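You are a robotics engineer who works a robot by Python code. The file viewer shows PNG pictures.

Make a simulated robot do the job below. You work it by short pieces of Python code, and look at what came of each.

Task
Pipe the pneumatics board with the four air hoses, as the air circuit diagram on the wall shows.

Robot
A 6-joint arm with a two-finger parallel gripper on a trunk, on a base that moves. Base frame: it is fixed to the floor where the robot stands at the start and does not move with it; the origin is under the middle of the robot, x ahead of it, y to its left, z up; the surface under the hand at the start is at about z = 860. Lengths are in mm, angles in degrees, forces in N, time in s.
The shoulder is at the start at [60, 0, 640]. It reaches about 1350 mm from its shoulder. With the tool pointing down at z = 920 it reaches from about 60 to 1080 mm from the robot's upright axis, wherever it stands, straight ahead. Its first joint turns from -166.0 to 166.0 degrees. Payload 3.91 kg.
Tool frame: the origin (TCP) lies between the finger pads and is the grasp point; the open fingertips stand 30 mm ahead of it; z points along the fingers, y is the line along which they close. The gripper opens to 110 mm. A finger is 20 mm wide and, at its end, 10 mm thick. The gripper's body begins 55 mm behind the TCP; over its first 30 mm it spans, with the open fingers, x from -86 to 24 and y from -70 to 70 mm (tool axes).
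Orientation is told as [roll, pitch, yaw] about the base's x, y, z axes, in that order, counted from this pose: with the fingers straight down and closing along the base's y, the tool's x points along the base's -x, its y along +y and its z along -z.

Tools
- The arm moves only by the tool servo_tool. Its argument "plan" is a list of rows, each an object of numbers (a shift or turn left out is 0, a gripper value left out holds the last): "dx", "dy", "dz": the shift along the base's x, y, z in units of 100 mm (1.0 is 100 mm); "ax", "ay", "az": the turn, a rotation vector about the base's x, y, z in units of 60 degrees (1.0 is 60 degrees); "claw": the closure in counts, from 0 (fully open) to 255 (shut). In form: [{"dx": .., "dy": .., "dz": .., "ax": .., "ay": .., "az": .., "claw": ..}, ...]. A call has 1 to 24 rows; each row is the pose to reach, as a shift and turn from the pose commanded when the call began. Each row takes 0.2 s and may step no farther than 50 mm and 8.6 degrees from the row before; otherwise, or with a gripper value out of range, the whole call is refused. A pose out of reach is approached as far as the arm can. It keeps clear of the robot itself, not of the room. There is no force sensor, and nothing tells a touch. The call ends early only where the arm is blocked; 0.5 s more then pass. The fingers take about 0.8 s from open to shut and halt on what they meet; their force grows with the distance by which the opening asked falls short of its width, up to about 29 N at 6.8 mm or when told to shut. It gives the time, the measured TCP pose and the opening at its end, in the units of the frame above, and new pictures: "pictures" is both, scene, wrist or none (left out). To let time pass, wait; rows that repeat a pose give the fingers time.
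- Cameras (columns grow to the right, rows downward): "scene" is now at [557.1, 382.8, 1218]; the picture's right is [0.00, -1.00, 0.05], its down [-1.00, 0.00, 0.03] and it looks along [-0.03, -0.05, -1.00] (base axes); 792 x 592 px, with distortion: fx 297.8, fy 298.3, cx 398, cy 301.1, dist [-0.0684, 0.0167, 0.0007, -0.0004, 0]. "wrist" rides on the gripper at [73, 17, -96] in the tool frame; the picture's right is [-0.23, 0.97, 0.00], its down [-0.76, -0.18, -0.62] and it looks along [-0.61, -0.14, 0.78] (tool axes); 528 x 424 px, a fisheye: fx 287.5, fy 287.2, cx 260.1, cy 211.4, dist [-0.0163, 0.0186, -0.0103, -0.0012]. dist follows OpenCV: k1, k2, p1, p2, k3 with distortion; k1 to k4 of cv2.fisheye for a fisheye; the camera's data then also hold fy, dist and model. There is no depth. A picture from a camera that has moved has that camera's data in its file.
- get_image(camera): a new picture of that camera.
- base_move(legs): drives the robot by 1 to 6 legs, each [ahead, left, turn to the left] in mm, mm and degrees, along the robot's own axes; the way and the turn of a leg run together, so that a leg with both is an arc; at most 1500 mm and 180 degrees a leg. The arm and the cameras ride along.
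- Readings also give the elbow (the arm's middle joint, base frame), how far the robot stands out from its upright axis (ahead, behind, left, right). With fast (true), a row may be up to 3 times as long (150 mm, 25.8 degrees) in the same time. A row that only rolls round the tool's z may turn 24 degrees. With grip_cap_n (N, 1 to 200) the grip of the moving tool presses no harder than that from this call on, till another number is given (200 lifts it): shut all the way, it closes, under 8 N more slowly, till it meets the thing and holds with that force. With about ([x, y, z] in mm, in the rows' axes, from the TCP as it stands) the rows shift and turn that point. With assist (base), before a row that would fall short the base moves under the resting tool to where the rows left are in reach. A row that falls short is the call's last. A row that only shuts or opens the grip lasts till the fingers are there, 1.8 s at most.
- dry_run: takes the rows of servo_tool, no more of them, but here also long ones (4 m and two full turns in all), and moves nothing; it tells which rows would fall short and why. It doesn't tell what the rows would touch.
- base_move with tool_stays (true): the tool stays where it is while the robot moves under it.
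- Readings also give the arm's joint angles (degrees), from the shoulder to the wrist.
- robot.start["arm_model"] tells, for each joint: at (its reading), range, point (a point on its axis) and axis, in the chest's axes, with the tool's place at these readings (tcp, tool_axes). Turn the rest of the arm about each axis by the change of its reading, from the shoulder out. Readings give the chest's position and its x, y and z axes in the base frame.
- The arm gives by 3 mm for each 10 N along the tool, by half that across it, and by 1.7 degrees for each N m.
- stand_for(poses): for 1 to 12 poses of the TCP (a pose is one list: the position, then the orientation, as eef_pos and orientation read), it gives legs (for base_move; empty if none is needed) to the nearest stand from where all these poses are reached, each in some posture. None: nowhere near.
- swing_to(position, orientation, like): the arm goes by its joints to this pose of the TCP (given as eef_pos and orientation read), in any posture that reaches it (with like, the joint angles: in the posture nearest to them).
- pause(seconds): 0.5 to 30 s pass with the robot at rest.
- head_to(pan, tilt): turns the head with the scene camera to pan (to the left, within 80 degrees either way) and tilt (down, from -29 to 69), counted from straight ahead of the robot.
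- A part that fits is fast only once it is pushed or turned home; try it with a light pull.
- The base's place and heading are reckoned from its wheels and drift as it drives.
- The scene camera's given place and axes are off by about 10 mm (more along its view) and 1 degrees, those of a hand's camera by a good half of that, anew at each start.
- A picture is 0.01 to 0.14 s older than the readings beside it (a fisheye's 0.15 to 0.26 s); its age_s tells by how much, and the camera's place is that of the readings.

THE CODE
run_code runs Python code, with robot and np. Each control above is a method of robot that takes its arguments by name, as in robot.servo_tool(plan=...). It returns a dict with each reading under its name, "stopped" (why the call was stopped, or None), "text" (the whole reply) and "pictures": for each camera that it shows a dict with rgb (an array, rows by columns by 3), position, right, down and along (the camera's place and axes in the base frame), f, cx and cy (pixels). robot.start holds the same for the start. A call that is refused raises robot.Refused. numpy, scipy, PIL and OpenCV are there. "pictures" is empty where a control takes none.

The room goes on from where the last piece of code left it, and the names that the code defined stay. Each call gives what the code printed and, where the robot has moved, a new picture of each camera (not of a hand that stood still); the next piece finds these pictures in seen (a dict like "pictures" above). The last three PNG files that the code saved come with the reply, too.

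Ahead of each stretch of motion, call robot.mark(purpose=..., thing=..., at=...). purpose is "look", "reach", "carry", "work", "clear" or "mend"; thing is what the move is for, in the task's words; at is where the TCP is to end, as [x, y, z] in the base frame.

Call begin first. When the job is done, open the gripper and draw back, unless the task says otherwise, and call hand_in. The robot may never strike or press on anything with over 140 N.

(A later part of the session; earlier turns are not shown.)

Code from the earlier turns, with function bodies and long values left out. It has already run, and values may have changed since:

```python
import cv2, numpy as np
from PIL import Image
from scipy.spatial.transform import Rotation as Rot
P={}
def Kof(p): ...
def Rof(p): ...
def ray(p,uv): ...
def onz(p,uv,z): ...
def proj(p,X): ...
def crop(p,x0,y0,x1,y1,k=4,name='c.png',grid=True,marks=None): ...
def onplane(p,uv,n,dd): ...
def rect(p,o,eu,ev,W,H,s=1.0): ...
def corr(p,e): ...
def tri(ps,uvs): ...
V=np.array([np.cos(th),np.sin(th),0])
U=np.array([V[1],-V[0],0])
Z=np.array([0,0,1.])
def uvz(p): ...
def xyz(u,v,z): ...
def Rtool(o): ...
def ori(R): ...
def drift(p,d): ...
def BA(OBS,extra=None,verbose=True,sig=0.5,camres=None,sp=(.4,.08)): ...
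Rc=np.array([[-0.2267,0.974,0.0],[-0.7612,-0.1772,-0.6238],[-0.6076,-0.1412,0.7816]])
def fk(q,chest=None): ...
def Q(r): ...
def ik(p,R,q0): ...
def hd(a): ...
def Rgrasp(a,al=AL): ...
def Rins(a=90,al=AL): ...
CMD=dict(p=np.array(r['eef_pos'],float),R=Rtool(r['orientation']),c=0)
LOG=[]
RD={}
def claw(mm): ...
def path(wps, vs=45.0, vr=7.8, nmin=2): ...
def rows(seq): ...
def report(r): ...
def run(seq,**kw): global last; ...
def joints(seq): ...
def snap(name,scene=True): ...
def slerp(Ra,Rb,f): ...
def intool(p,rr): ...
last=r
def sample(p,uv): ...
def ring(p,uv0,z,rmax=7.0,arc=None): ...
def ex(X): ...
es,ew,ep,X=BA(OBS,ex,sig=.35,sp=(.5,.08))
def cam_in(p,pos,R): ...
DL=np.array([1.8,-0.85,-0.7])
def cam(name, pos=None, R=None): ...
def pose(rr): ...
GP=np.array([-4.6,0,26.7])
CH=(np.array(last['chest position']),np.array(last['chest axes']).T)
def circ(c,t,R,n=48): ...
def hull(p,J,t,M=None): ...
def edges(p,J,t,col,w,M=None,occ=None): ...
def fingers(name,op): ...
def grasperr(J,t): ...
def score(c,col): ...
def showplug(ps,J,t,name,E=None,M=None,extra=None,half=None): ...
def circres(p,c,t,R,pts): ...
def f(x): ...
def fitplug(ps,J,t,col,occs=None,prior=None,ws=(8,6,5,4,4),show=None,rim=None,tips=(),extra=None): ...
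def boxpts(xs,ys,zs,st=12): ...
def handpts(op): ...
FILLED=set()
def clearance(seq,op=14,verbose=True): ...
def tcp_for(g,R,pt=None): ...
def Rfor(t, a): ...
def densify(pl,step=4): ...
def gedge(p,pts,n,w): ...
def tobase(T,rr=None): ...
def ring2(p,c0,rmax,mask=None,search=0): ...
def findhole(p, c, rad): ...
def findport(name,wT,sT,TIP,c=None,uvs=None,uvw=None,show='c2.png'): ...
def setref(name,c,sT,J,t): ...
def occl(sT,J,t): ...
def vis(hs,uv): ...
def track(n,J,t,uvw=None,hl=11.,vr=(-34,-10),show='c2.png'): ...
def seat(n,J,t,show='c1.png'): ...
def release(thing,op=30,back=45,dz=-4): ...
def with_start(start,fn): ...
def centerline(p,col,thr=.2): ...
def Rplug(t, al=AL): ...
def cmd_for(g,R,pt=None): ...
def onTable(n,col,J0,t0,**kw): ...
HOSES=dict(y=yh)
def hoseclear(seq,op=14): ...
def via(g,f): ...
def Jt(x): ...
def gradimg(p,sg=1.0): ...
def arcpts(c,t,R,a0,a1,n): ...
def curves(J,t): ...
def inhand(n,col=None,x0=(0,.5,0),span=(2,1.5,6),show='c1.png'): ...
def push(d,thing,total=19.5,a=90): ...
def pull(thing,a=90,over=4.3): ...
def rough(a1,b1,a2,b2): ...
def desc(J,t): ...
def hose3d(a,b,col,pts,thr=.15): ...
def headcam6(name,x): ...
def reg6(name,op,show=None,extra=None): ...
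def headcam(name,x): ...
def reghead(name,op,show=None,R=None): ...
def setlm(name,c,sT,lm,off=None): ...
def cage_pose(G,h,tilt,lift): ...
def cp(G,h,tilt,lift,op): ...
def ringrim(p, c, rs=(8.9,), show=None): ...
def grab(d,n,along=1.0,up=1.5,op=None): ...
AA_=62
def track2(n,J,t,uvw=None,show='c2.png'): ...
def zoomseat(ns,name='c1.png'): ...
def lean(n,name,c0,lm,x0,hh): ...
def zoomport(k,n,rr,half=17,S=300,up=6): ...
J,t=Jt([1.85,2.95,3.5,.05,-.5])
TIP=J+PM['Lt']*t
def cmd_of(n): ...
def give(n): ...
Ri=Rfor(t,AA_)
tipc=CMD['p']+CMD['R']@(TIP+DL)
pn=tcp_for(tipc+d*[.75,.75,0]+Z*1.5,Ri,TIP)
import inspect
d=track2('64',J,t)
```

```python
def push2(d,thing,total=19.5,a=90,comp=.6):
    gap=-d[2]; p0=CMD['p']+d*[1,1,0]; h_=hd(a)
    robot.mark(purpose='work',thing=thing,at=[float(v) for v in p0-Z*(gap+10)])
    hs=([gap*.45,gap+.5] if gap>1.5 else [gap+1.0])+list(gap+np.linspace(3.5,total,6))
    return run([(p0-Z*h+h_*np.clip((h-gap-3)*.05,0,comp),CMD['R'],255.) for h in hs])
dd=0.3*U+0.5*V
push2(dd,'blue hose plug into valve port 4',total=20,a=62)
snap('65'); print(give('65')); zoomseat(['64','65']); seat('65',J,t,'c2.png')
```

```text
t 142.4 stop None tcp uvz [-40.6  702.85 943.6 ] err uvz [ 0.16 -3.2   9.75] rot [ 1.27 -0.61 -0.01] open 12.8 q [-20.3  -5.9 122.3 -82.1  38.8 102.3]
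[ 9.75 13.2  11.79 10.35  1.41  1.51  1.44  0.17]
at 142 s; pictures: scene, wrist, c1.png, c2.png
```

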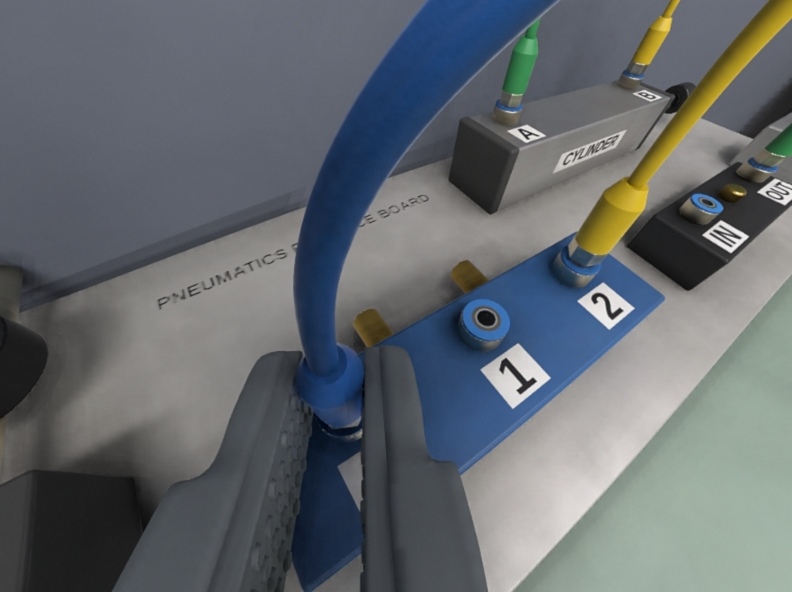

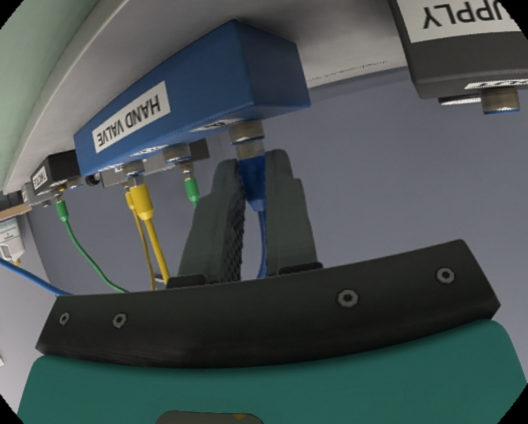

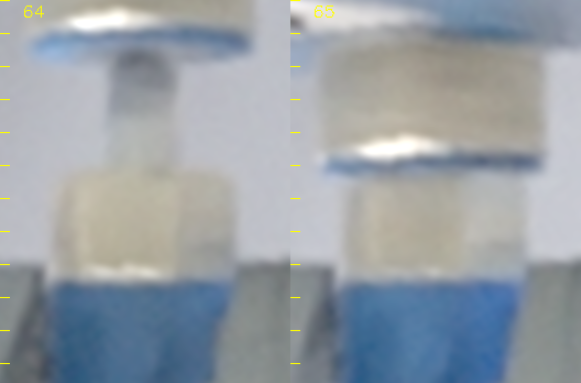

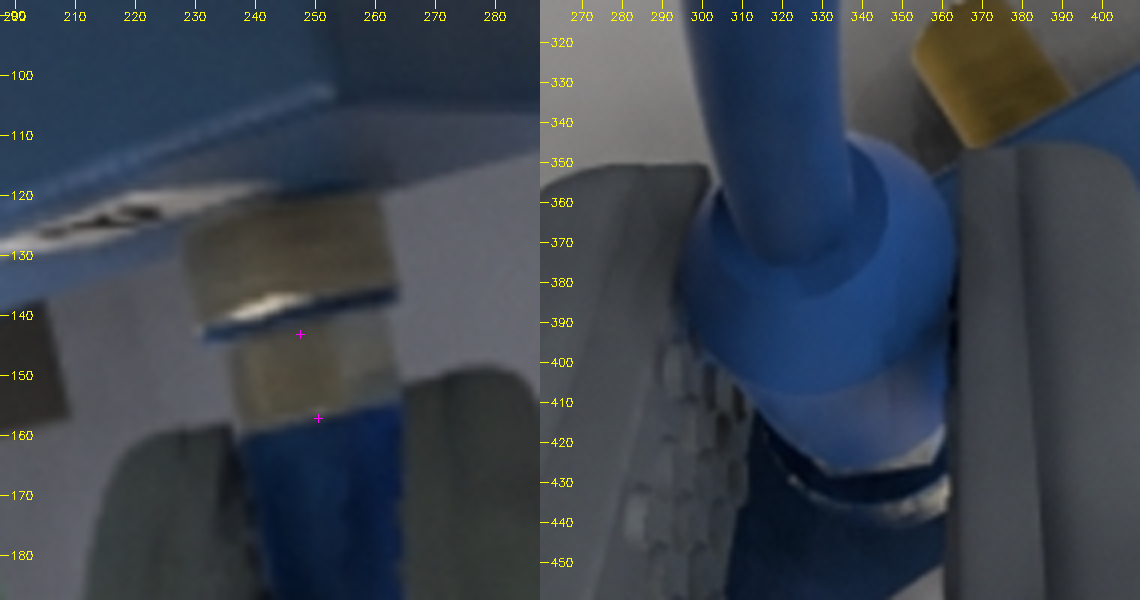

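```python
def pull2(thing,a=90,over=3.8,back=.06):
    p1=CMD['p']; H=(np.array(last['eef_pos'])-p1)[2]+over
    robot.mark(purpose='work',thing=thing,at=[float(v) for v in p1+Z*H])
    return run([(p1+Z*h-hd(a)*h*back,CMD['R'],255.) for h in (H*.38,H*.75,H)])
pull2('blue hose plug in valve port 4 (light pull check)',a=62,over=3.8)
snap('66'); print(give('66')); zoomseat(['65','66']); seat('66',J,t,'c2.png')
```

```text
t 143.2 stop None tcp uvz [-40.82 702.83 945.6 ] err uvz [ 0.32 -2.51 -1.8 ] rot [-0.41 -0.14 -0.22] open 12.8 q [-20.1  -6.  121.6 -78.5  38.7  98.6]
[-1.8  -1.3   0.05 -2.56 -0.3  -0.24 -0.52  2.23]
at 143 s; pictures: scene, wrist, c1.png, c2.png
```

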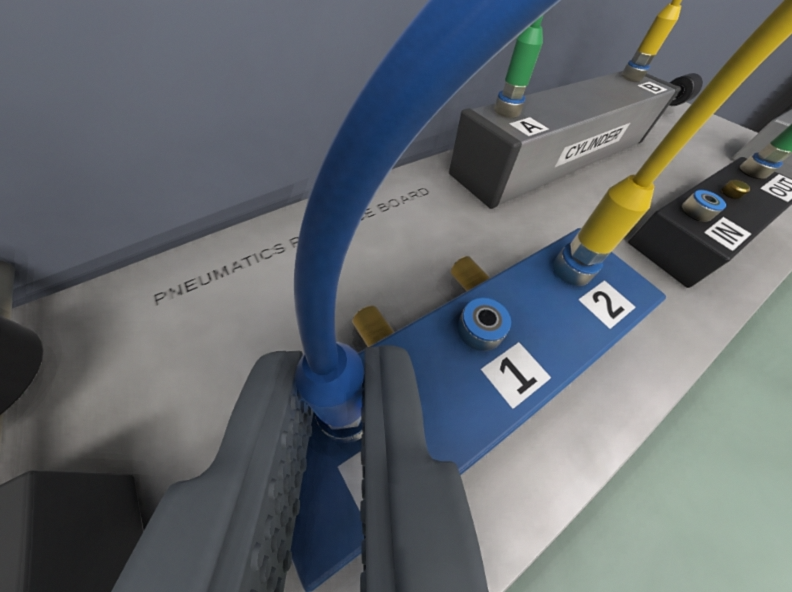

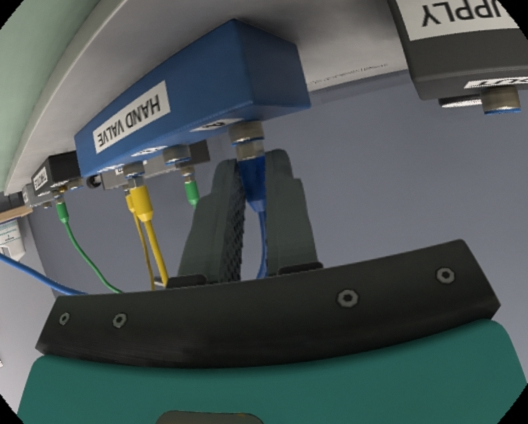

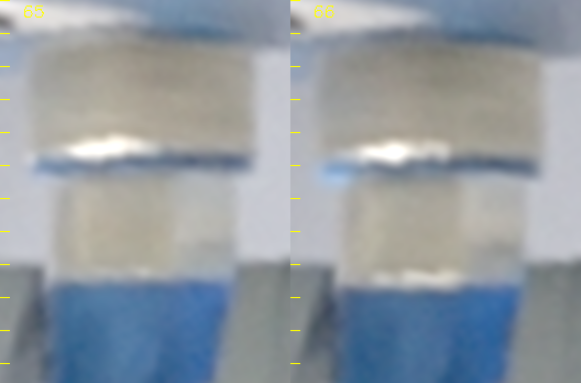

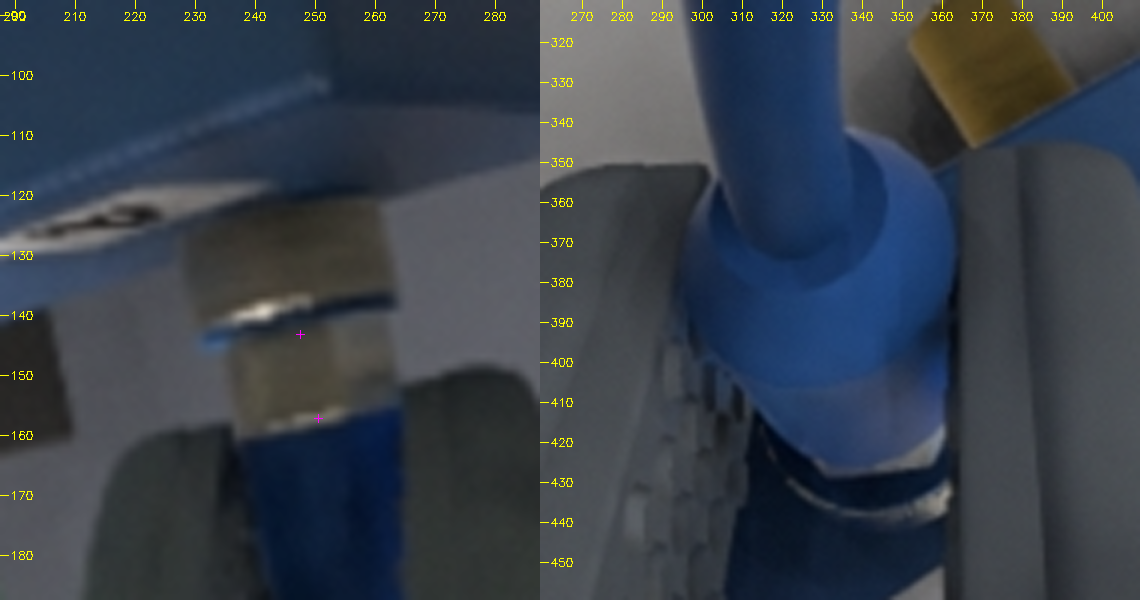

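```python
for k in sorted([k for k in RD if k.startswith('w')],key=lambda s:(len(s),s)):
    n=k[1:]
    try:
        g=give(n); cm=cmd_of(n)
        print(n,'%.1f'%RD[k]['time'] if 'time' in RD[k] else '',np.round(uvz(cm['p']),1),'c%d'%cm['c'],'op %.1f'%RD[k]['opening'],np.round(g,2))
    except Exception as e: print(n,'err',e)
```

```text
5  [ 199.9  610.6 1021.3] c171 op 35.9 [ 0.2   3.42  3.29  0.57  0.   -0.05 -0.13  2.54]
6 err list index out of range
7  [201.2 609.5 902.6] c180 op 33.2 [ 1.78  3.64  3.64  0.32  0.   -0.1  -0.06  2.73]
8  [201.7 612.1 891.1] c180 op 33.2 [ 0.9   2.86  2.86 -0.65  0.   -0.11 -0.13  2.82]
9  [201.7 612.1 891.1] c255 op 12.5 [ 1.    2.7   2.7  -0.57  0.   -0.2  -0.14  2.73]
10  [289.  813.6 997.3] c255 op 12.5 [ 0.43  3.71  4.73  1.04  0.01  0.22 -0.11  3.29]
11  [287.9 806.8 968.1] c255 op 12.5 [ 0.76  3.93  4.94  0.99  0.01  0.23 -0.04  3.29]
12  [289.1 806.8 953.9] c255 op 12.5 [5.86 8.78 8.29 6.38 0.71 0.81 0.61 2.32]
13  [289.1 806.8 949.9] c255 op 12.5 [6.06 9.13 8.65 5.12 0.71 0.88 0.64 2.32]
14  [289.1 807.6 943.9] c255 op 12.8 [ 9.26 12.29 11.32  9.    1.12  1.36  1.27  1.73]
15  [289.1 805.5 957.9] c255 op 12.7 [-4.74 -0.45 -0.09 -4.74 -0.49 -0.34 -0.52  4.03]
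16  [-169.9  512.4 1042.9] c194 op 26.5 [ 0.08  2.46  2.81 -1.17 -0.1  -0.08  0.    2.19]
17  [-169.2  509.3  903.4] c206 op 21.8 [-0.47  2.7   3.07 -1.03  0.2   0.07  0.21  2.32]
18  [-168.5  508.4  891.5] c206 op 21.7 [2.27 4.61 4.77 1.9  0.1  0.05 0.14 2.1 ]
19  [-169.3  508.9  891.5] c255 op 12.2 [ 0.57  2.44  2.81  0.44 -0.2  -0.02  0.03  2.23]
20  [283.8 700.3 976.7] c255 op 0.0 [1.46 2.57 3.06 1.47 0.27 0.4  0.24 2.54]
21  [-110.  530. 1070.] c162 op 40.5 [ 2.5   5.02  4.59  2.4  -0.1  -0.18 -0.13  2.25]
22  [-163.3  506.8  905.9] c176 op 34.7 [ 1.08  3.75  3.41  0.78 -0.1  -0.3  -0.14  2.23]
23  [-164.1  506.8  890.1] c213 op 17.8 [ 1.38  4.05  3.71  0.39 -0.1  -0.28 -0.14  2.32]
24  [-163.8  506.8  889.4] c255 op 12.8 [ 1.18  3.96  3.63  0.64  0.   -0.21 -0.05  2.23]
25  [-163.8  506.8  919.4] c255 op 12.8 [ 2.18  3.31  2.96  0.24 -0.1  -0.22 -0.05  2.19]
26  [-65.1 534.6 970.1] c255 op 12.8 [ 2.71  5.35  4.59  1.37 -0.25 -0.22 -0.19  1.91]
27  [283.9 700.4 977. ] c255 op 12.7 [ 0.89  3.07  2.85  0.9  -0.2   0.06 -0.12  2.54]
28  [284.4 692.8 951.2] c255 op 12.7 [ 1.16  3.08  2.88  1.55 -0.2   0.01 -0.09  2.51]
29  [284.1 693.9 927.3] c255 op 12.7 [10.95 12.01 10.29 10.44  0.9   0.94  0.82  0.78]
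30  [284.1 691.4 942.6] c255 op 12.7 [-4.6  -1.92 -1.75 -4.09 -0.5  -0.5  -0.69  3.38]
31  [  17.1  566.9 1048. ] c171 op 35.6 [ 2.49  5.04  5.05  3.26 -0.1   0.07 -0.08  2.4 ]
32  [ -5.8 660.1 931.4] c201 op 23.3 [1.9  4.11 3.51 1.97 0.08 0.09 0.12 3.1 ]
33  [ -5.  661.8 910.5] c255 op 12.8 [ 0.28  3.69  3.15 -0.62  0.08  0.15  0.18  3.19]
34  [128.  824.3 997.1] c255 op 12.8 [-0.14  4.69  4.72  1.29  0.27  0.28  0.26  3.86]
35  [122.1 819.5 971. ] c255 op 12.8 [0.45 4.6  4.55 0.84 0.27 0.27 0.27 3.73]
36  [123.2 819.5 947.6] c255 op 12.8 [ 9.72 14.41 13.17 10.    1.18  1.24  1.22  2.43]
37  [121.3 818.3 961.6] c255 op 12.8 [-3.5  -0.84  0.82 -4.3   0.17  0.13  0.08  4.49]
38  [-43.8 634.6 992.8] c190 op 28.9 [ 1.86  4.96  4.81  1.41 -0.1  -0.24 -0.19  3.01]
39  [-49.2 628.7 909. ] c206 op 20.8 [ 2.34  5.41  5.27  1.44 -0.1  -0.24 -0.14  3.05]
40  [-37.8 620.5 891.8] c217 op 16.1 [ 1.37  3.37  3.2   1.14  0.   -0.06  0.01  2.93]
41  [-32.7 622.2 891. ] c255 op 12.9 [-0.23  3.81  3.64  0.2   0.    0.11  0.03  2.93]
42  [-27.8 623.1 891.6] c210 op 19.0 [0.57 3.95 3.78 0.7  0.   0.11 0.11 3.03]
43  [-28.8 622.9 891.6] c255 op 12.6 [0.67 4.17 4.   1.47 0.1  0.14 0.09 3.03]
44  [ 71.8 710.7 986.7] c255 op 12.5 [ 0.86  2.23  2.16 -0.26 -0.11 -0.01 -0.07  2.34]
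45  [ 69.1 703.9 960.5] c255 op 12.5 [ 0.16  2.82  2.76 -0.31 -0.11 -0.02 -0.2   2.34]
46  [ 68.7 705.4 937.3] c255 op 12.6 [ 9.53 13.35 11.43  9.59  1.19  1.32  1.2   0.65]
47  [ 67.7 703.4 951.1] c255 op 12.5 [-1.9  -0.13 -0.71 -4.11 -0.61 -0.52 -0.6   3.06]
48  [-254.7  540.3  908.4] c185 op 29.7 [ 1.78  4.27  3.59  0.84 -0.1   0.07  0.02  2.34]
49  [-258.   535.7  889.3] c255 op 12.4 [ 1.37  5.26  4.35  0.02 -0.    0.02  0.06  2.14]
50  [-37.7 711.2 984.7] c255 op 12.5 [ 0.95  3.76  2.93 -0.82 -0.05  0.   -0.12  2.45]
51  [-41.3 704.3 957.3] c255 op 12.5 [ 1.39  4.87  3.99  1.68 -0.05  0.09 -0.    2.49]
52  [-39.7 706.3 934.4] c255 op 12.8 [ 8.61 12.59 11.01  9.24  0.96  1.08  1.09  0.78]
53  [-40.4 704.6 931.4] c255 op 12.8 [10.61 13.71 12.14  8.87  1.18  1.26  1.04  0.69]
54  [-41.6 702.4 947. ] c255 op 12.9 [-2.1  -0.62  0.31 -1.65 -0.52 -0.43 -0.58  3.25]
55  [-41.  703.5 930.1] c255 op 12.8 [ 9.81 12.04 11.27 10.01  1.38  1.47  1.42  0.78]
56  [-42.1 701.3 945.7] c255 op 12.8 [-2.4  -1.49  0.56 -2.38 -0.43 -0.37 -0.46  3.4 ]
57  [-40.2 705.2 947.7] c206 op 20.7 [ 0.7   2.63  2.01  0.96 -0.1  -0.04 -0.09  2.49]
58  [-39.7 706.1 950.1] c255 op 12.8 [ 0.1   2.69  2.54 -0.03 -0.4  -0.28 -0.41  3.29]
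59  [-39.1 707.3 938.6] c255 op 12.7 [ 8.   10.2   9.65  8.87  0.6   0.7   0.65  1.45]
60  [-38.4 708.6 933.1] c255 op 12.8 [13.   15.18 14.09 14.92  1.2   1.26  1.2   0.63]
61  [-39.5 706.6 933.1] c255 op 12.8 [13.5  14.94 13.89 13.73  1.4   1.49  1.36  0.59]
62  [-40.2 705.2 953.6] c255 op 12.8 [1.1  4.68 4.85 0.98 0.1  0.19 0.11 2.49]
63  [-41.3 705.  953.9] c255 op 12.8 [-0.15  2.51  2.41 -0.13  0.3   0.31  0.21  2.1 ]
64  [-41.3 705.  953.9] c255 op 12.8 [-0.15  2.51  2.41 -0.13  0.3   0.31  0.21  2.1 ]
65  [-40.8 706.1 933.9] c255 op 12.8 [ 9.75 13.2  11.79 10.35  1.41  1.51  1.44  0.17]
66  [-41.1 705.3 947.4] c255 op 12.8 [-1.8  -1.3   0.05 -2.56 -0.3  -0.24 -0.52  2.23]
at 143 s; pictures: none, as the robot has not moved
```

```python
robot.mark(purpose='work',thing='blue hose plug in valve port 4 (light pull check)',at=[float(v) for v in CMD['p']+Z*2])
run([(CMD['p']+Z*2.0-hd(62)*.3,CMD['R'],255.)])
snap('67'); print(give('67')); zoomseat(['65','66','67']); seat('67',J,t,'c2.png')
```

```text
t 143.8 stop None tcp uvz [-40.79 702.92 945.7 ] err uvz [ 0.49 -2.15 -3.7 ] rot [-0.59 -0.05 -0.12] open 12.8 q [-20.1  -6.  121.5 -78.2  38.7  98.4]
[-3.7  -3.08 -1.42 -3.26 -0.5  -0.38 -0.52  2.77]
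at 144 s; pictures: scene, wrist, c1.png, c2.png
```

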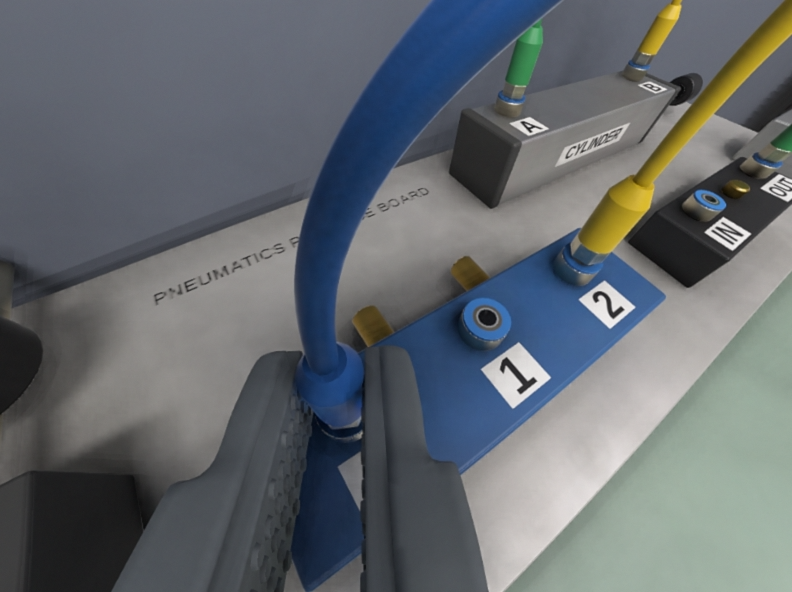

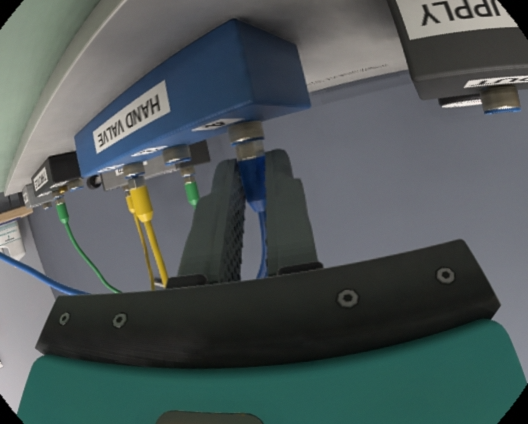

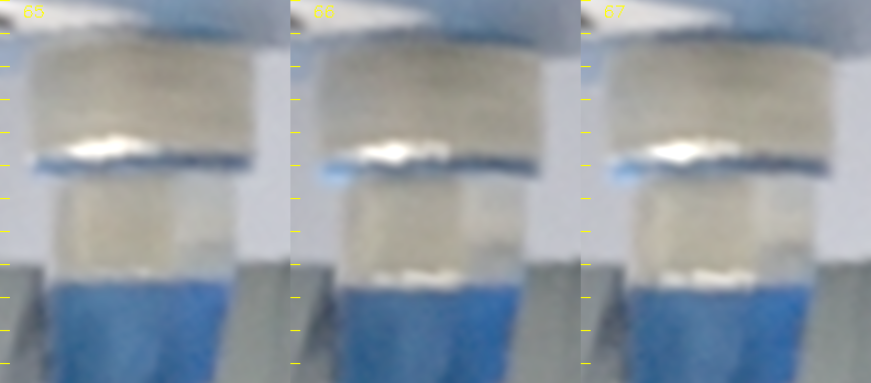

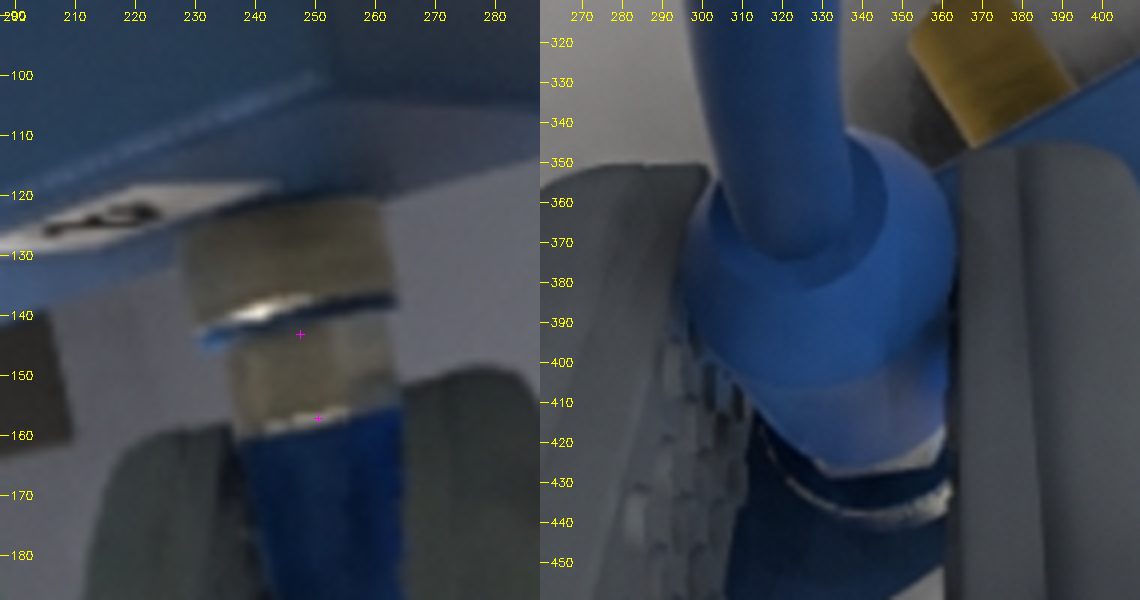

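```python
FILLED.add('p4') if isinstance(FILLED,set) else FILLED.append('p4')
print(FILLED)
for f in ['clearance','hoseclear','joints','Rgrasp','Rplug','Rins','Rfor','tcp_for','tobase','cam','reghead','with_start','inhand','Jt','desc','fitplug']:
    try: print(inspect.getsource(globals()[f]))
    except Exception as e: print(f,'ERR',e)
print({k:np.round([uvz(x) for x in v[::max(1,len(v)//8)]]) for k,v in HOSES.items()})
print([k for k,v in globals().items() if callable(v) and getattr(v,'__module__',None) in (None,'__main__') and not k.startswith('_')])
```

```text
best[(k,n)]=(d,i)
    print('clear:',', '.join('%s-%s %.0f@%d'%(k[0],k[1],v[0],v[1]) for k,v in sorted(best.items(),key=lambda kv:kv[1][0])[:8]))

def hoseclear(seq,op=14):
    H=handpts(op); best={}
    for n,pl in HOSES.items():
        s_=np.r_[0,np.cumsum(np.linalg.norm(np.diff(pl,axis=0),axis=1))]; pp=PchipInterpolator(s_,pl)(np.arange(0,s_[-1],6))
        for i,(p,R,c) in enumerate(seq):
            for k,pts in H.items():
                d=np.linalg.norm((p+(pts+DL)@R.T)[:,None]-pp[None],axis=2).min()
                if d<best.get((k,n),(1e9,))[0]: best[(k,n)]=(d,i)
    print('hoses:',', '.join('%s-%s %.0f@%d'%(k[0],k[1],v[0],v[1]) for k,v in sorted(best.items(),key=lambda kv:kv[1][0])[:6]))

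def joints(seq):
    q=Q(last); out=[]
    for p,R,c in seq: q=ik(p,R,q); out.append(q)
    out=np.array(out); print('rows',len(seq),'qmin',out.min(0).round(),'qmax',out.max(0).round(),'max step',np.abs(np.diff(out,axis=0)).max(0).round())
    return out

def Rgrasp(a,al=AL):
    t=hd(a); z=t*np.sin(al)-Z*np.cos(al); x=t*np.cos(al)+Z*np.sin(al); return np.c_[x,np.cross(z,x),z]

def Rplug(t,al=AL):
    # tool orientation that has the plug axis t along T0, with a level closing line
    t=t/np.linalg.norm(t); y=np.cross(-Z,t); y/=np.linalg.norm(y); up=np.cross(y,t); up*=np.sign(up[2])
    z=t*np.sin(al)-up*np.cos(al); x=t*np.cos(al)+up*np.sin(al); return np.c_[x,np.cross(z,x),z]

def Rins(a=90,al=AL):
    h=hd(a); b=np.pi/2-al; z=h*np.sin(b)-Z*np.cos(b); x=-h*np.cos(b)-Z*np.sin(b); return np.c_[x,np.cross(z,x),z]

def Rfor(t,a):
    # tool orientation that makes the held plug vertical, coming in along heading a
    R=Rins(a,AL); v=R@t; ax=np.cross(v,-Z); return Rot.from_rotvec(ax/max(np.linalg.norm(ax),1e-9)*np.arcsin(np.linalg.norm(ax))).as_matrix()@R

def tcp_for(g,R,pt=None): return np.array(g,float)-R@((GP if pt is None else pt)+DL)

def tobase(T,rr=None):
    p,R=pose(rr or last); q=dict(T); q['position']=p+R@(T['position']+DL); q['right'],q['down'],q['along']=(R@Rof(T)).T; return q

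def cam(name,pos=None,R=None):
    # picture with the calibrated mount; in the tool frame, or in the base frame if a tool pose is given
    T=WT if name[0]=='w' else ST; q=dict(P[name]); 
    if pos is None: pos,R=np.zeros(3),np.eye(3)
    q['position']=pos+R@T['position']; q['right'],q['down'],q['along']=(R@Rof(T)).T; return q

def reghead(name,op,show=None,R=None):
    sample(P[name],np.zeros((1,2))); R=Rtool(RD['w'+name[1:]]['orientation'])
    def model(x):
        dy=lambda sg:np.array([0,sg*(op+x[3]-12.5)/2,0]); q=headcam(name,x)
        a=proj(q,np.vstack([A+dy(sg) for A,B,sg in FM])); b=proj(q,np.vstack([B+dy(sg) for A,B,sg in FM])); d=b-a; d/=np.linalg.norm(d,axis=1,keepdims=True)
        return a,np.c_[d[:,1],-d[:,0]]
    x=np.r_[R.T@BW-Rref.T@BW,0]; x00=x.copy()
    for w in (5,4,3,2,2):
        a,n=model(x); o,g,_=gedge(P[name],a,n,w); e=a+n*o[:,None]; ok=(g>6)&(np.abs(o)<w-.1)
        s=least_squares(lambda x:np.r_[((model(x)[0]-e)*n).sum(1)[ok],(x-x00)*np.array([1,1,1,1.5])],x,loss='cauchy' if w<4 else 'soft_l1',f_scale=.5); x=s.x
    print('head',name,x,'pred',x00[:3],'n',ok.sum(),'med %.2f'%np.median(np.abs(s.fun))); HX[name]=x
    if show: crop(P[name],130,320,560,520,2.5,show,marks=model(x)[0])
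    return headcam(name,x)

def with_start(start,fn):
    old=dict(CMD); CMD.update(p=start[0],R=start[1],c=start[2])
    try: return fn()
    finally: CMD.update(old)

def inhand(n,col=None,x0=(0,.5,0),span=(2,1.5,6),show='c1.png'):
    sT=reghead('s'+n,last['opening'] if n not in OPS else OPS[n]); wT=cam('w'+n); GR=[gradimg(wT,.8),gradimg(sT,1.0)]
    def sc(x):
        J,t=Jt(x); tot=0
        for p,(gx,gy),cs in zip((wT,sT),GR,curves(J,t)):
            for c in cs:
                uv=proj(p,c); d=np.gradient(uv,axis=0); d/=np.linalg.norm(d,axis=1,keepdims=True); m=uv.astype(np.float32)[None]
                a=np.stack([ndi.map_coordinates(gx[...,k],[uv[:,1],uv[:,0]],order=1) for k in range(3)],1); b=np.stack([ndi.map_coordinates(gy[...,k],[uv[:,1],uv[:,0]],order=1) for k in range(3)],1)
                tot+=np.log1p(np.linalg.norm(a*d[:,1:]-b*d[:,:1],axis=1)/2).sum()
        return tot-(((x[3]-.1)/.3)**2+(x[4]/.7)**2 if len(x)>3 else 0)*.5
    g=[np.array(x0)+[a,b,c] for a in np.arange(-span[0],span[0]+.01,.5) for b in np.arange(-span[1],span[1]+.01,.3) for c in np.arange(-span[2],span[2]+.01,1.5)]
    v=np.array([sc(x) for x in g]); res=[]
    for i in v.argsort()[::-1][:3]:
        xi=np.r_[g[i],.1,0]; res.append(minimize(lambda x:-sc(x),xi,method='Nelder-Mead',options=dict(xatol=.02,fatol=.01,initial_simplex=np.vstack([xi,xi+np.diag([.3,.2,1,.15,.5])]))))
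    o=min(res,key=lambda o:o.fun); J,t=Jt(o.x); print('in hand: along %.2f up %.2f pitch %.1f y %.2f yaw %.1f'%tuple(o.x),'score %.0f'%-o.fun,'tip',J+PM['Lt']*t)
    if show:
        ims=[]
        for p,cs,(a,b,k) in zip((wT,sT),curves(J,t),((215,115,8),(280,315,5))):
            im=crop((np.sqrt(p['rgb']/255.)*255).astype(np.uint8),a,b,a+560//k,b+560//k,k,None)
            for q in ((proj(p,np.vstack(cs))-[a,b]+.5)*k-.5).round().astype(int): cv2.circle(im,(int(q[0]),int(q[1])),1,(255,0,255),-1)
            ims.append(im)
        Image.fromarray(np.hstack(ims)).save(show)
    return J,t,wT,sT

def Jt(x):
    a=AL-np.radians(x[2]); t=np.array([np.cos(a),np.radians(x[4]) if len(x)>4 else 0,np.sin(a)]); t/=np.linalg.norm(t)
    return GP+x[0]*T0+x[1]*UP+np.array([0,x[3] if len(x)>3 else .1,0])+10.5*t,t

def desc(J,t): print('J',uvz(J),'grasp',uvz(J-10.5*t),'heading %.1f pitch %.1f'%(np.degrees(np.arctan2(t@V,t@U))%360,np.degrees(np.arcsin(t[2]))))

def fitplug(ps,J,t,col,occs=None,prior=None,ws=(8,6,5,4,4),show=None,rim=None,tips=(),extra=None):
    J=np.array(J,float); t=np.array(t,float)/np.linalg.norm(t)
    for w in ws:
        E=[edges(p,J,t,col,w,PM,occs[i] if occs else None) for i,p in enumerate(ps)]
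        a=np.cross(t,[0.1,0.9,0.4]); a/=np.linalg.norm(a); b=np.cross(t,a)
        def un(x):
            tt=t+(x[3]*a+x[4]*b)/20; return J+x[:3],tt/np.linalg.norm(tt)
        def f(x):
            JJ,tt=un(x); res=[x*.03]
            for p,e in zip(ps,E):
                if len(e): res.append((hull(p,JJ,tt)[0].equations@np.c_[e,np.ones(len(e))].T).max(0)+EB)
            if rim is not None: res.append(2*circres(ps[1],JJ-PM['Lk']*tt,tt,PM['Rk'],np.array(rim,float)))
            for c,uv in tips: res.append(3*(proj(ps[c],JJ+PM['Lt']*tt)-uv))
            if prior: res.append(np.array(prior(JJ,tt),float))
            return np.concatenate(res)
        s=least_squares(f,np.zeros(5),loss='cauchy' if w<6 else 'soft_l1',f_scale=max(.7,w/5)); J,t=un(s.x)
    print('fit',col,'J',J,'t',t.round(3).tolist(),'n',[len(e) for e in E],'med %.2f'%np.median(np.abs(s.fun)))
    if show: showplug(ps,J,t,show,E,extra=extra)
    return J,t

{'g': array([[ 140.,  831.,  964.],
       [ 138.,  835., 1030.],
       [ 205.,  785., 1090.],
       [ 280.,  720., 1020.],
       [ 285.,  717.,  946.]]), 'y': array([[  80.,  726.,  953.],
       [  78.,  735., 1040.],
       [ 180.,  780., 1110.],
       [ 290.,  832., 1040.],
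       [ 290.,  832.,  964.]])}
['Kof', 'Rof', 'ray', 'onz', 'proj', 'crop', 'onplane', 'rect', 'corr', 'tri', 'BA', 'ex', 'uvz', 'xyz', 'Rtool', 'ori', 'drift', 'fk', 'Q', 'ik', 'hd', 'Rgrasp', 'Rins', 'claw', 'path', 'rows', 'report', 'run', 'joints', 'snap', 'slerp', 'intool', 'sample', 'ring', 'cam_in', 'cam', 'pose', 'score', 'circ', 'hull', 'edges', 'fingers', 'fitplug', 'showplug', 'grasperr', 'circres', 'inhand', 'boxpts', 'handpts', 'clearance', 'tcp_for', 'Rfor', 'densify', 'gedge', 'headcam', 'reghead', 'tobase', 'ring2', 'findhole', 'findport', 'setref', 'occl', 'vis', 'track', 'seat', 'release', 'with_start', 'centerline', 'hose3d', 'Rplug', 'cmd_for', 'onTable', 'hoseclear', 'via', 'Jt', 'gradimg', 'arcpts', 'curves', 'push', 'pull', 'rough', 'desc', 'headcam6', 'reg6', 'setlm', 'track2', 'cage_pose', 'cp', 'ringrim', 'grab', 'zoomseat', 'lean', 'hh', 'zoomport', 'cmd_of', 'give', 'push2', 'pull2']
at 144 s; pictures: none, as the robot has not moved
```

```python
sT=reghead('s67',12.8); wT=cam('w67'); s,w=tobase(sT),tobase(wT)
print('scene cam',uvz(s['position']),'wrist cam',uvz(w['position']))
for uv in [(0,258),(30,276),(72,294),(262,230),(263,270)]:
    r=ray(w,np.array(uv,float)); print('w',uv,np.round(uvz(r),3))
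for uv in [(320,350),(318,260),(345,170),(400,95),(460,35),(505,0)]:
    r=ray(s,np.array(uv,float)); print('s',uv,np.round(uvz(r),3))
crop((np.sqrt(P['w67']['rgb']/255.)*255).astype(np.uint8),0,100,200,340,5,'c1.png')
```

```text
head s67 [ 1.3  -1.51 -1.06 -0.05] pred [ 1.36 -1.53 -1.06] n 95 med 0.24
scene cam [ -31.54  698.97 1003.43] wrist cam [-112.36  609.1   924.58]
w (0, 258) [[1.   0.   0.09]]
w (30, 276) [[0.98 0.08 0.17]]
w (72, 294) [[0.94 0.19 0.27]]
w (262, 230) [[0.58 0.77 0.25]]
w (263, 270) [[0.58 0.72 0.38]]
s (320, 350) [[ 0.03  0.43 -0.9 ]]
s (318, 260) [[ 0.15  0.65 -0.74]]
s (345, 170) [[ 0.33  0.77 -0.55]]
s (400, 95) [[ 0.52  0.77 -0.37]]
s (460, 35) [[ 0.66  0.71 -0.23]]
s (505, 0) [[ 0.74  0.66 -0.16]]
at 144 s; pictures: c1.png
```

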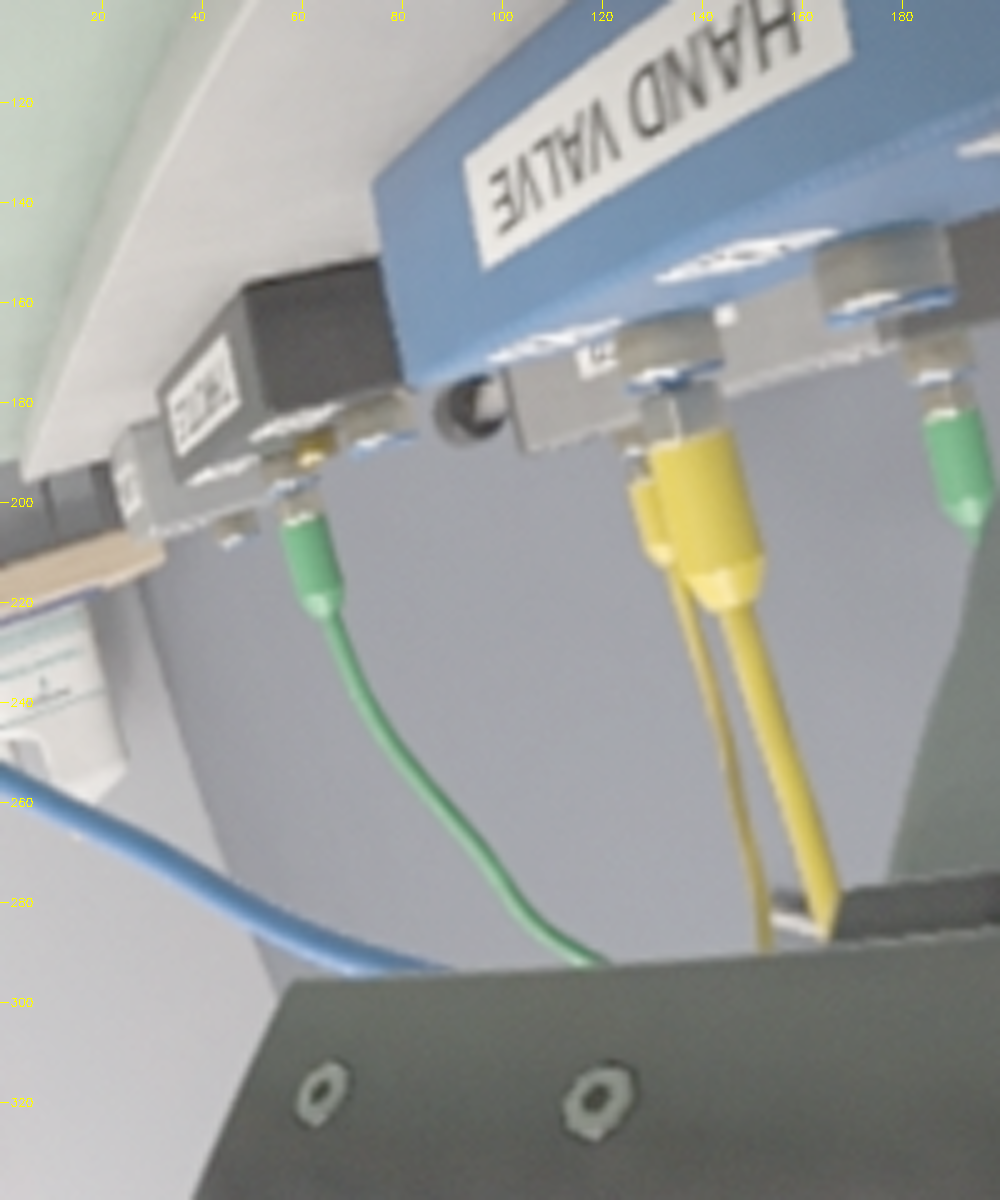

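```python
print(type(HOSES['g']), HOSES['g'][:2], xyz(140,831,964))
HOSES['b']=np.array([xyz(*a) for a in [(-29,725,953),(-24,723,988),(5,700,1008),(76,647,981),(120,609,946),(200,540,875),(225,515,869)]])
p,R=CMD['p'],CMD['R']
pre=[(p-Z*4.5,R,claw(30)),(p-Z*4.5,R,claw(30))]; w1=(p-Z*4.5-R[:,2]*55,R,claw(30))
Ri=R; Rg=Rgrasp(-35)
wl=(tcp_for(xyz(222,515,975),Rg),Rg,claw(32))
w2=via((30,590,1025),.55)+(claw(32),)
seq=pre+with_start(pre[-1],lambda:path([w1,w2,wl]))
q=joints(seq); clearance(seq,30); hoseclear(seq,30); print(q[-1].round(), np.round([uvz(s_[0]) for s_ in seq]))
for a in (-60,-20,0): print(a, ik(tcp_for(xyz(222,515,870),Rgrasp(a)),Rgrasp(a),q[-1]).round())
```

```text
<class 'numpy.ndarray'> [[ 823.7   178.33  964.28]
 [ 826.65  181.43 1030.  ]] [823.68 178.09 964.  ]
rows 20 qmin [-24. -16. 105. -79.  39. -64.] qmax [  7.  -5. 123. -16.  93. 100.] max step [ 3.  3.  2. 12.  5. 17.]
clear: finger-portp4 3@0, finger-valve 14@0, finger-portp1 26@0, wcam-table 29@0, body-supply 35@0, finger-supply 39@2, wcam-board 40@0, finger-board 48@0
hoses: finger-b 17@0, head-b 26@0, body-b 55@0, head-y 84@19, finger-y 86@0, body-y 119@19
[  7.  -5. 107. -32.  93. -64.] [[ -41.  705.  945.]
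 [ -41.  705.  945.]
 [ -51.  688.  954.]
 [ -65.  660.  971.]
 [ -65.  647.  987.]
 [ -58.  633. 1003.]
 [ -45.  619. 1017.]
 [ -28.  606. 1030.]
 [ -10.  593. 1040.]
 [  10.  583. 1046.]
 [  28.  575. 1047.]
 [  47.  568. 1046.]
 [  66.  561. 1045.]
 [  87.  553. 1042.]
 [ 109.  546. 1038.]
 [ 132.  539. 1032.]
 [ 156.  532. 1024.]
 [ 182.  527. 1013.]
 [ 203.  523. 1002.]
 [ 211.  522.  998.]]
-60 [ 10.   2. 111. -24.  93. -40.]
-20 [  6.  -6. 119. -36.  76. -69.]
0 [  6. -10. 123. -38.  65. -85.]
at 144 s; pictures: none, as the robot has not moved
```

```python
robot.mark(purpose='clear',thing='blue hose plug in valve port 4',at=[float(v) for v in w1[0]])
run(seq[:4])
robot.mark(purpose='reach',thing='free plug of the blue hose',at=[float(v) for v in wl[0]])
run(seq[4:]); snap('68')
```

```text
t 145.1 stop None tcp uvz [-60.79 659.55 968.2 ] err uvz [ 3.9  -0.55 -2.95] rot [-0.09 -0.1   0.22] open 29.8 q [-23.9 -10.4 123.  -74.2  42.3  94.6]
t 149.6 stop None tcp uvz [211.62 519.57 999.6 ] err uvz [ 0.45 -1.97  1.7 ] rot [-0.   -0.   -0.26] open 31.8 q [  7.1  -5.3 106.9 -31.7  93.2 -64.2]
at 150 s; pictures: scene, wrist
```

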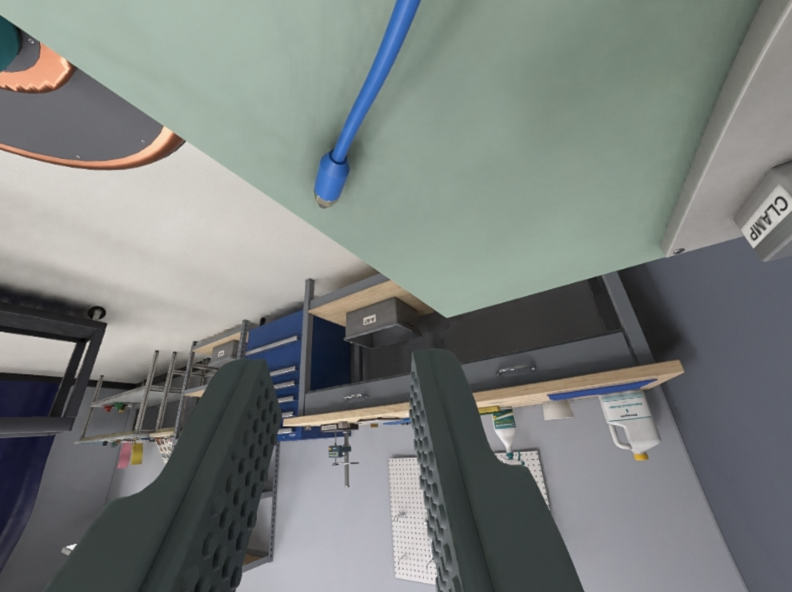

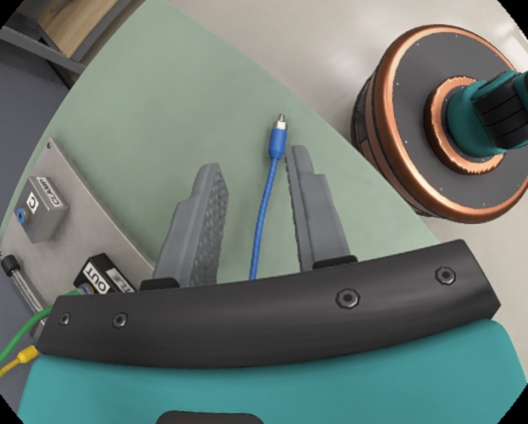

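```python
sT=reghead('s68',last['opening']); wT=cam('w68'); s,w=tobase(sT),tobase(wT)
J0,t0=rough((282,114),(324,207),(276,153),(334,163))
desc(J0,t0)
J,t,d=onTable('68','b',J0,t0,ws=(6,5,4,3))
p,R=pose(last); Jb,tb=p+R@(J+DL),R@t; desc(Jb,tb)
print(hose3d(w,s,'b',[(272,175),(266,200),(261,225),(257,250),(254,275)]))
```

```text
head s68 [ 0.67 -0.16  0.28 -0.56] pred [ 0.6  -0.09  0.4 ] n 84 med 0.28
tip [262.26 463.26 869.61] back [240.25 492.11 875.51] len 36.8 res [-0.82 -0.05] [0.12 0.01]
J [255.99 471.48 871.29] grasp [249.7  479.72 872.98] heading 307.3 pitch -9.2
head s68 [ 0.67 -0.16  0.28 -0.56] pred [ 0.6  -0.09  0.4 ] n 84 med 0.28
fit b J [-27.19  12.79 139.25] t [0.631, 0.306, 0.713] n [77, 84] med 0.08
plug from grasp point: along 27.23, y 9.58, up -105.59; yaw 17.5 pitch -17.3
in base: J [252.63 475.95 871.55] t [ 33.2  -44.93 -12.75]
J [252.63 475.95 871.55] grasp [246.55 484.19 873.88] heading 306.5 pitch -12.9
[[[229.0, 508.0, 885.0], [229.0, 508.0, 886.0], [228.0, 508.0, 887.0]], [[218.0, 525.0, 893.0], [218.0, 525.0, 891.0], [212.0, 515.0, 988.0]], [[207.0, 540.0, 903.0], [207.0, 540.0, 903.0], [206.0, 525.0, 989.0]], [[196.0, 553.0, 916.0], [196.0, 553.0, 916.0], [195.0, 553.0, 916.0]], [[192.0, 545.0, 988.0], [192.0, 545.0, 988.0], [192.0, 545.0, 988.0]]]
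at 150 s; pictures: c1.png
```

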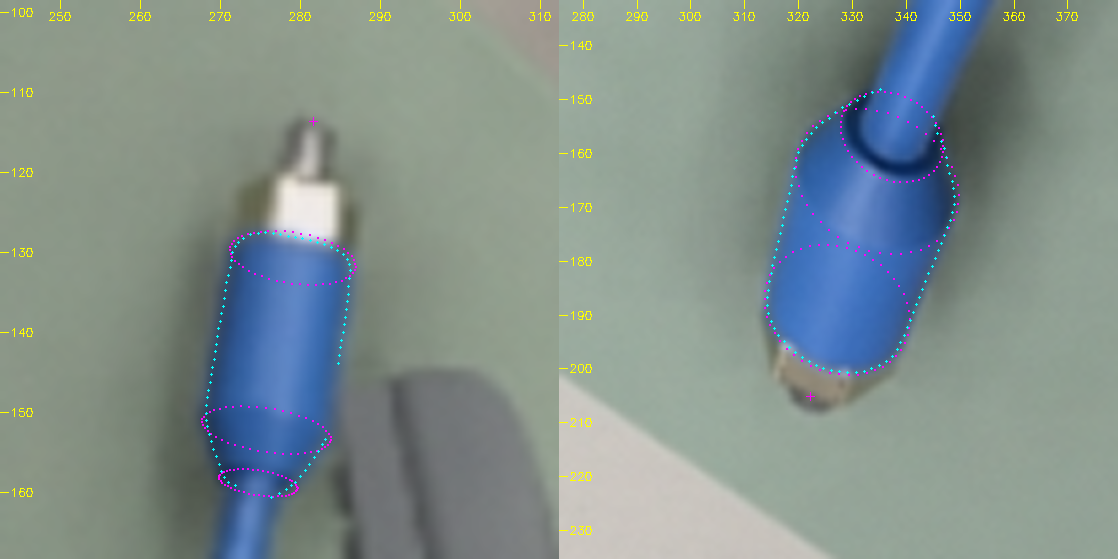

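```python
print(hose3d(w,s,'b',[(269,188),(263,212),(259,238),(256,258),(255,265)]))
HOSES['b']=np.array([xyz(*a) for a in [(-29,725,953),(-24,723,988),(5,708,1015),(76,662,1005),(140,607,962),(196,553,916),(207,540,903),(218,525,892),(229,508,883.5)]])
for al in (30,26,23):
    Rg=Rplug(tb,np.radians(al)); pg=Jb-10.5*tb-Rg@(GP+DL)
    print(al); clearance([(pg,Rg,0)],24); hoseclear([(pg,Rg,0)],24)
    for a in (90,105,120):
        Ri=Rins(a,np.radians(al)); pi_=X['IN']+Z*20-Ri@(GP+DL); print(' ins',a,ik(pi_,Ri,Q(last)).round()); clearance([(pi_,Ri,0)]); hoseclear([(pi_,Ri,0)])
```

```text
[[[215.0, 510.0, 988.0], [223.0, 517.0, 888.0], [223.0, 517.0, 888.0]], [[213.0, 533.0, 896.0], [213.0, 533.0, 897.0], [209.0, 520.0, 988.0]], [[201.0, 548.0, 907.0], [201.0, 548.0, 907.0], [201.0, 547.0, 908.0]], [[192.0, 554.0, 927.0], [192.0, 554.0, 927.0], [192.0, 554.0, 927.0]], [[190.0, 555.0, 936.0], [190.0, 555.0, 936.0], [190.0, 555.0, 936.0]]]
30
clear: finger-table 7@0, head-table 40@0, head-board 72@0, body-table 84@0, head-throttle 86@0, head-portIN 101@0, head-valve 114@0, head-portfOUT 117@0
hoses: head-b 4@0, finger-b 27@0, body-b 50@0, head-g 131@0, head-y 137@0, wcam-b 144@0
 ins 90 [ 18.  -7. 122.  71.  20. -82.]
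clear: finger-portIN 6@0, finger-throttle 17@0, wcam-table 35@0, finger-board 44@0, finger-portfOUT 53@0, finger-table 55@0, finger-valve 67@0, body-portfOUT 68@0
hoses: wcam-b 3@0, body-b 5@0, head-g 35@0, finger-b 43@0, finger-g 65@0, head-b 66@0
 ins 105 [ 23.  -4. 119.  73.  38. -93.]
clear: finger-portIN 6@0, finger-throttle 17@0, wcam-table 35@0, finger-board 44@0, finger-portfOUT 47@0, body-portfOUT 50@0, finger-table 55@0, body-throttle 59@0
hoses: wcam-b 4@0, body-b 13@0, head-g 26@0, body-g 46@0, finger-b 55@0, finger-g 58@0
 ins 120 [  26.   -0.  115.   70.   54. -100.]
clear: finger-portIN 6@0, finger-throttle 17@0, body-portfOUT 31@0, wcam-table 35@0, finger-portfOUT 37@0, finger-board 44@0, body-throttle 49@0, finger-table 55@0
hoses: head-g 18@0, body-g 23@0, wcam-b 30@0, body-b 33@0, finger-g 49@0, finger-b 71@0
26
clear: finger-table 7@0, head-table 46@0, head-board 78@0, body-table 87@0, head-throttle 93@0, head-portIN 110@0, head-portfOUT 119@0, head-valve 124@0
hoses: head-b 4@0, finger-b 28@0, body-b 56@0, head-g 132@0, wcam-b 146@0, head-y 148@0
 ins 90 [ 18.  -7. 123.  87.  20. -97.]
clear: finger-portIN 5@0, finger-throttle 17@0, wcam-table 23@0, finger-board 44@0, finger-portfOUT 54@0, finger-table 55@0, finger-valve 67@0, body-throttle 69@0
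hoses: wcam-b 3@0, body-b 3@0, head-g 39@0, finger-b 42@0, head-b 62@0, finger-g 65@0
 ins 105 [  23.   -4.  121.   81.   38. -101.]
clear: finger-portIN 5@0, finger-throttle 17@0, wcam-table 23@0, finger-board 44@0, finger-portfOUT 47@0, body-portfOUT 50@0, finger-table 55@0, body-throttle 55@0
hoses: wcam-b 2@0, body-b 10@0, head-g 28@0, body-g 49@0, finger-b 53@0, finger-g 58@0
 ins 120 [  27.    0.  116.   76.   55. -105.]
clear: finger-portIN 5@0, finger-throttle 17@0, wcam-table 23@0, body-portfOUT 30@0, finger-portfOUT 37@0, body-throttle 43@0, finger-board 44@0, finger-table 55@0
hoses: head-g 19@0, body-g 26@0, wcam-b 29@0, body-b 32@0, finger-g 49@0, finger-b 70@0
23
clear: finger-table 8@0, head-table 50@0, head-board 82@0, body-table 89@0, head-throttle 98@0, head-portIN 115@0, head-portfOUT 121@0, body-board 129@0
hoses: head-b 4@0, finger-b 29@0, body-b 59@0, head-g 133@0, wcam-b 148@0, head-y 157@0
 ins 90 [  18.   -7.  125.   98.   21. -108.]
clear: finger-portIN 5@0, wcam-table 15@0, finger-throttle 17@0, finger-board 44@0, finger-portfOUT 54@0, finger-table 55@0, finger-valve 66@0, body-throttle 67@0
hoses: body-b 2@0, wcam-b 3@0, finger-b 42@0, head-g 43@0, head-b 58@0, finger-g 65@0
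 ins 105 [  24.   -4.  122.   87.   39. -107.]
clear: finger-portIN 5@0, wcam-table 15@0, finger-throttle 17@0, finger-board 44@0, finger-portfOUT 47@0, body-portfOUT 51@0, body-throttle 52@0, finger-table 55@0
hoses: wcam-b 4@0, body-b 7@0, head-g 29@0, body-g 51@0, finger-b 53@0, finger-g 58@0
 ins 120 [  27.    0.  117.   80.   56. -109.]
clear: finger-portIN 5@0, wcam-table 15@0, finger-throttle 17@0, body-portfOUT 30@0, finger-portfOUT 37@0, body-throttle 39@0, finger-board 44@0, wcam-board 54@0
hoses: head-g 20@0, body-g 29@0, body-b 30@0, wcam-b 31@0, finger-g 49@0, finger-b 69@0
at 150 s; pictures: none, as the robot has not moved
```

```python
a=306.5; sl=np.radians(8); te=hd(a)*np.cos(sl)-Z*np.sin(sl)
Rg=Rplug(te,np.radians(29)); g=Jb-10.5*tb+hd(a)*3; g[2]=877.5
pg=tcp_for(g,Rg)+np.array(2.0*V-1.2*Z)
seq=path([(pg+Z*45,Rg,claw(30)),(pg+Z*14,Rg,claw(29)),(pg,Rg,claw(28))],vs=24)
joints(seq); clearance(seq,28); print(np.round([uvz(s_[0]) for s_ in seq]))
robot.mark(purpose='reach',thing='free plug of the blue hose',at=[float(v) for v in pg])
run(seq); snap('69')
```

```text
rows 7 qmin [  8.  -6. 107. -30.  82. -63.] qmax [ 17.  -5. 115. -18.  92. -54.] max step [3. 1. 2. 4. 2. 3.]
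clear: finger-table 9@6, head-table 36@6, head-board 68@6, head-throttle 81@6, body-table 84@6, head-portIN 94@6, head-portp2 107@0, head-valve 108@6
[[218. 515. 993.]
 [230. 502. 981.]
 [240. 492. 965.]
 [244. 489. 947.]
 [244. 489. 926.]
 [244. 489. 908.]
 [244. 489. 902.]]
t 151.6 stop None tcp uvz [244.12 487.43 903.5 ] err uvz [ 0.46 -1.23  1.92] rot [-0.36  0.31  0.06] open 28.8 q [ 17.1  -5.4 114.8 -17.9  82.5 -54.3]
at 152 s; pictures: scene, wrist
```

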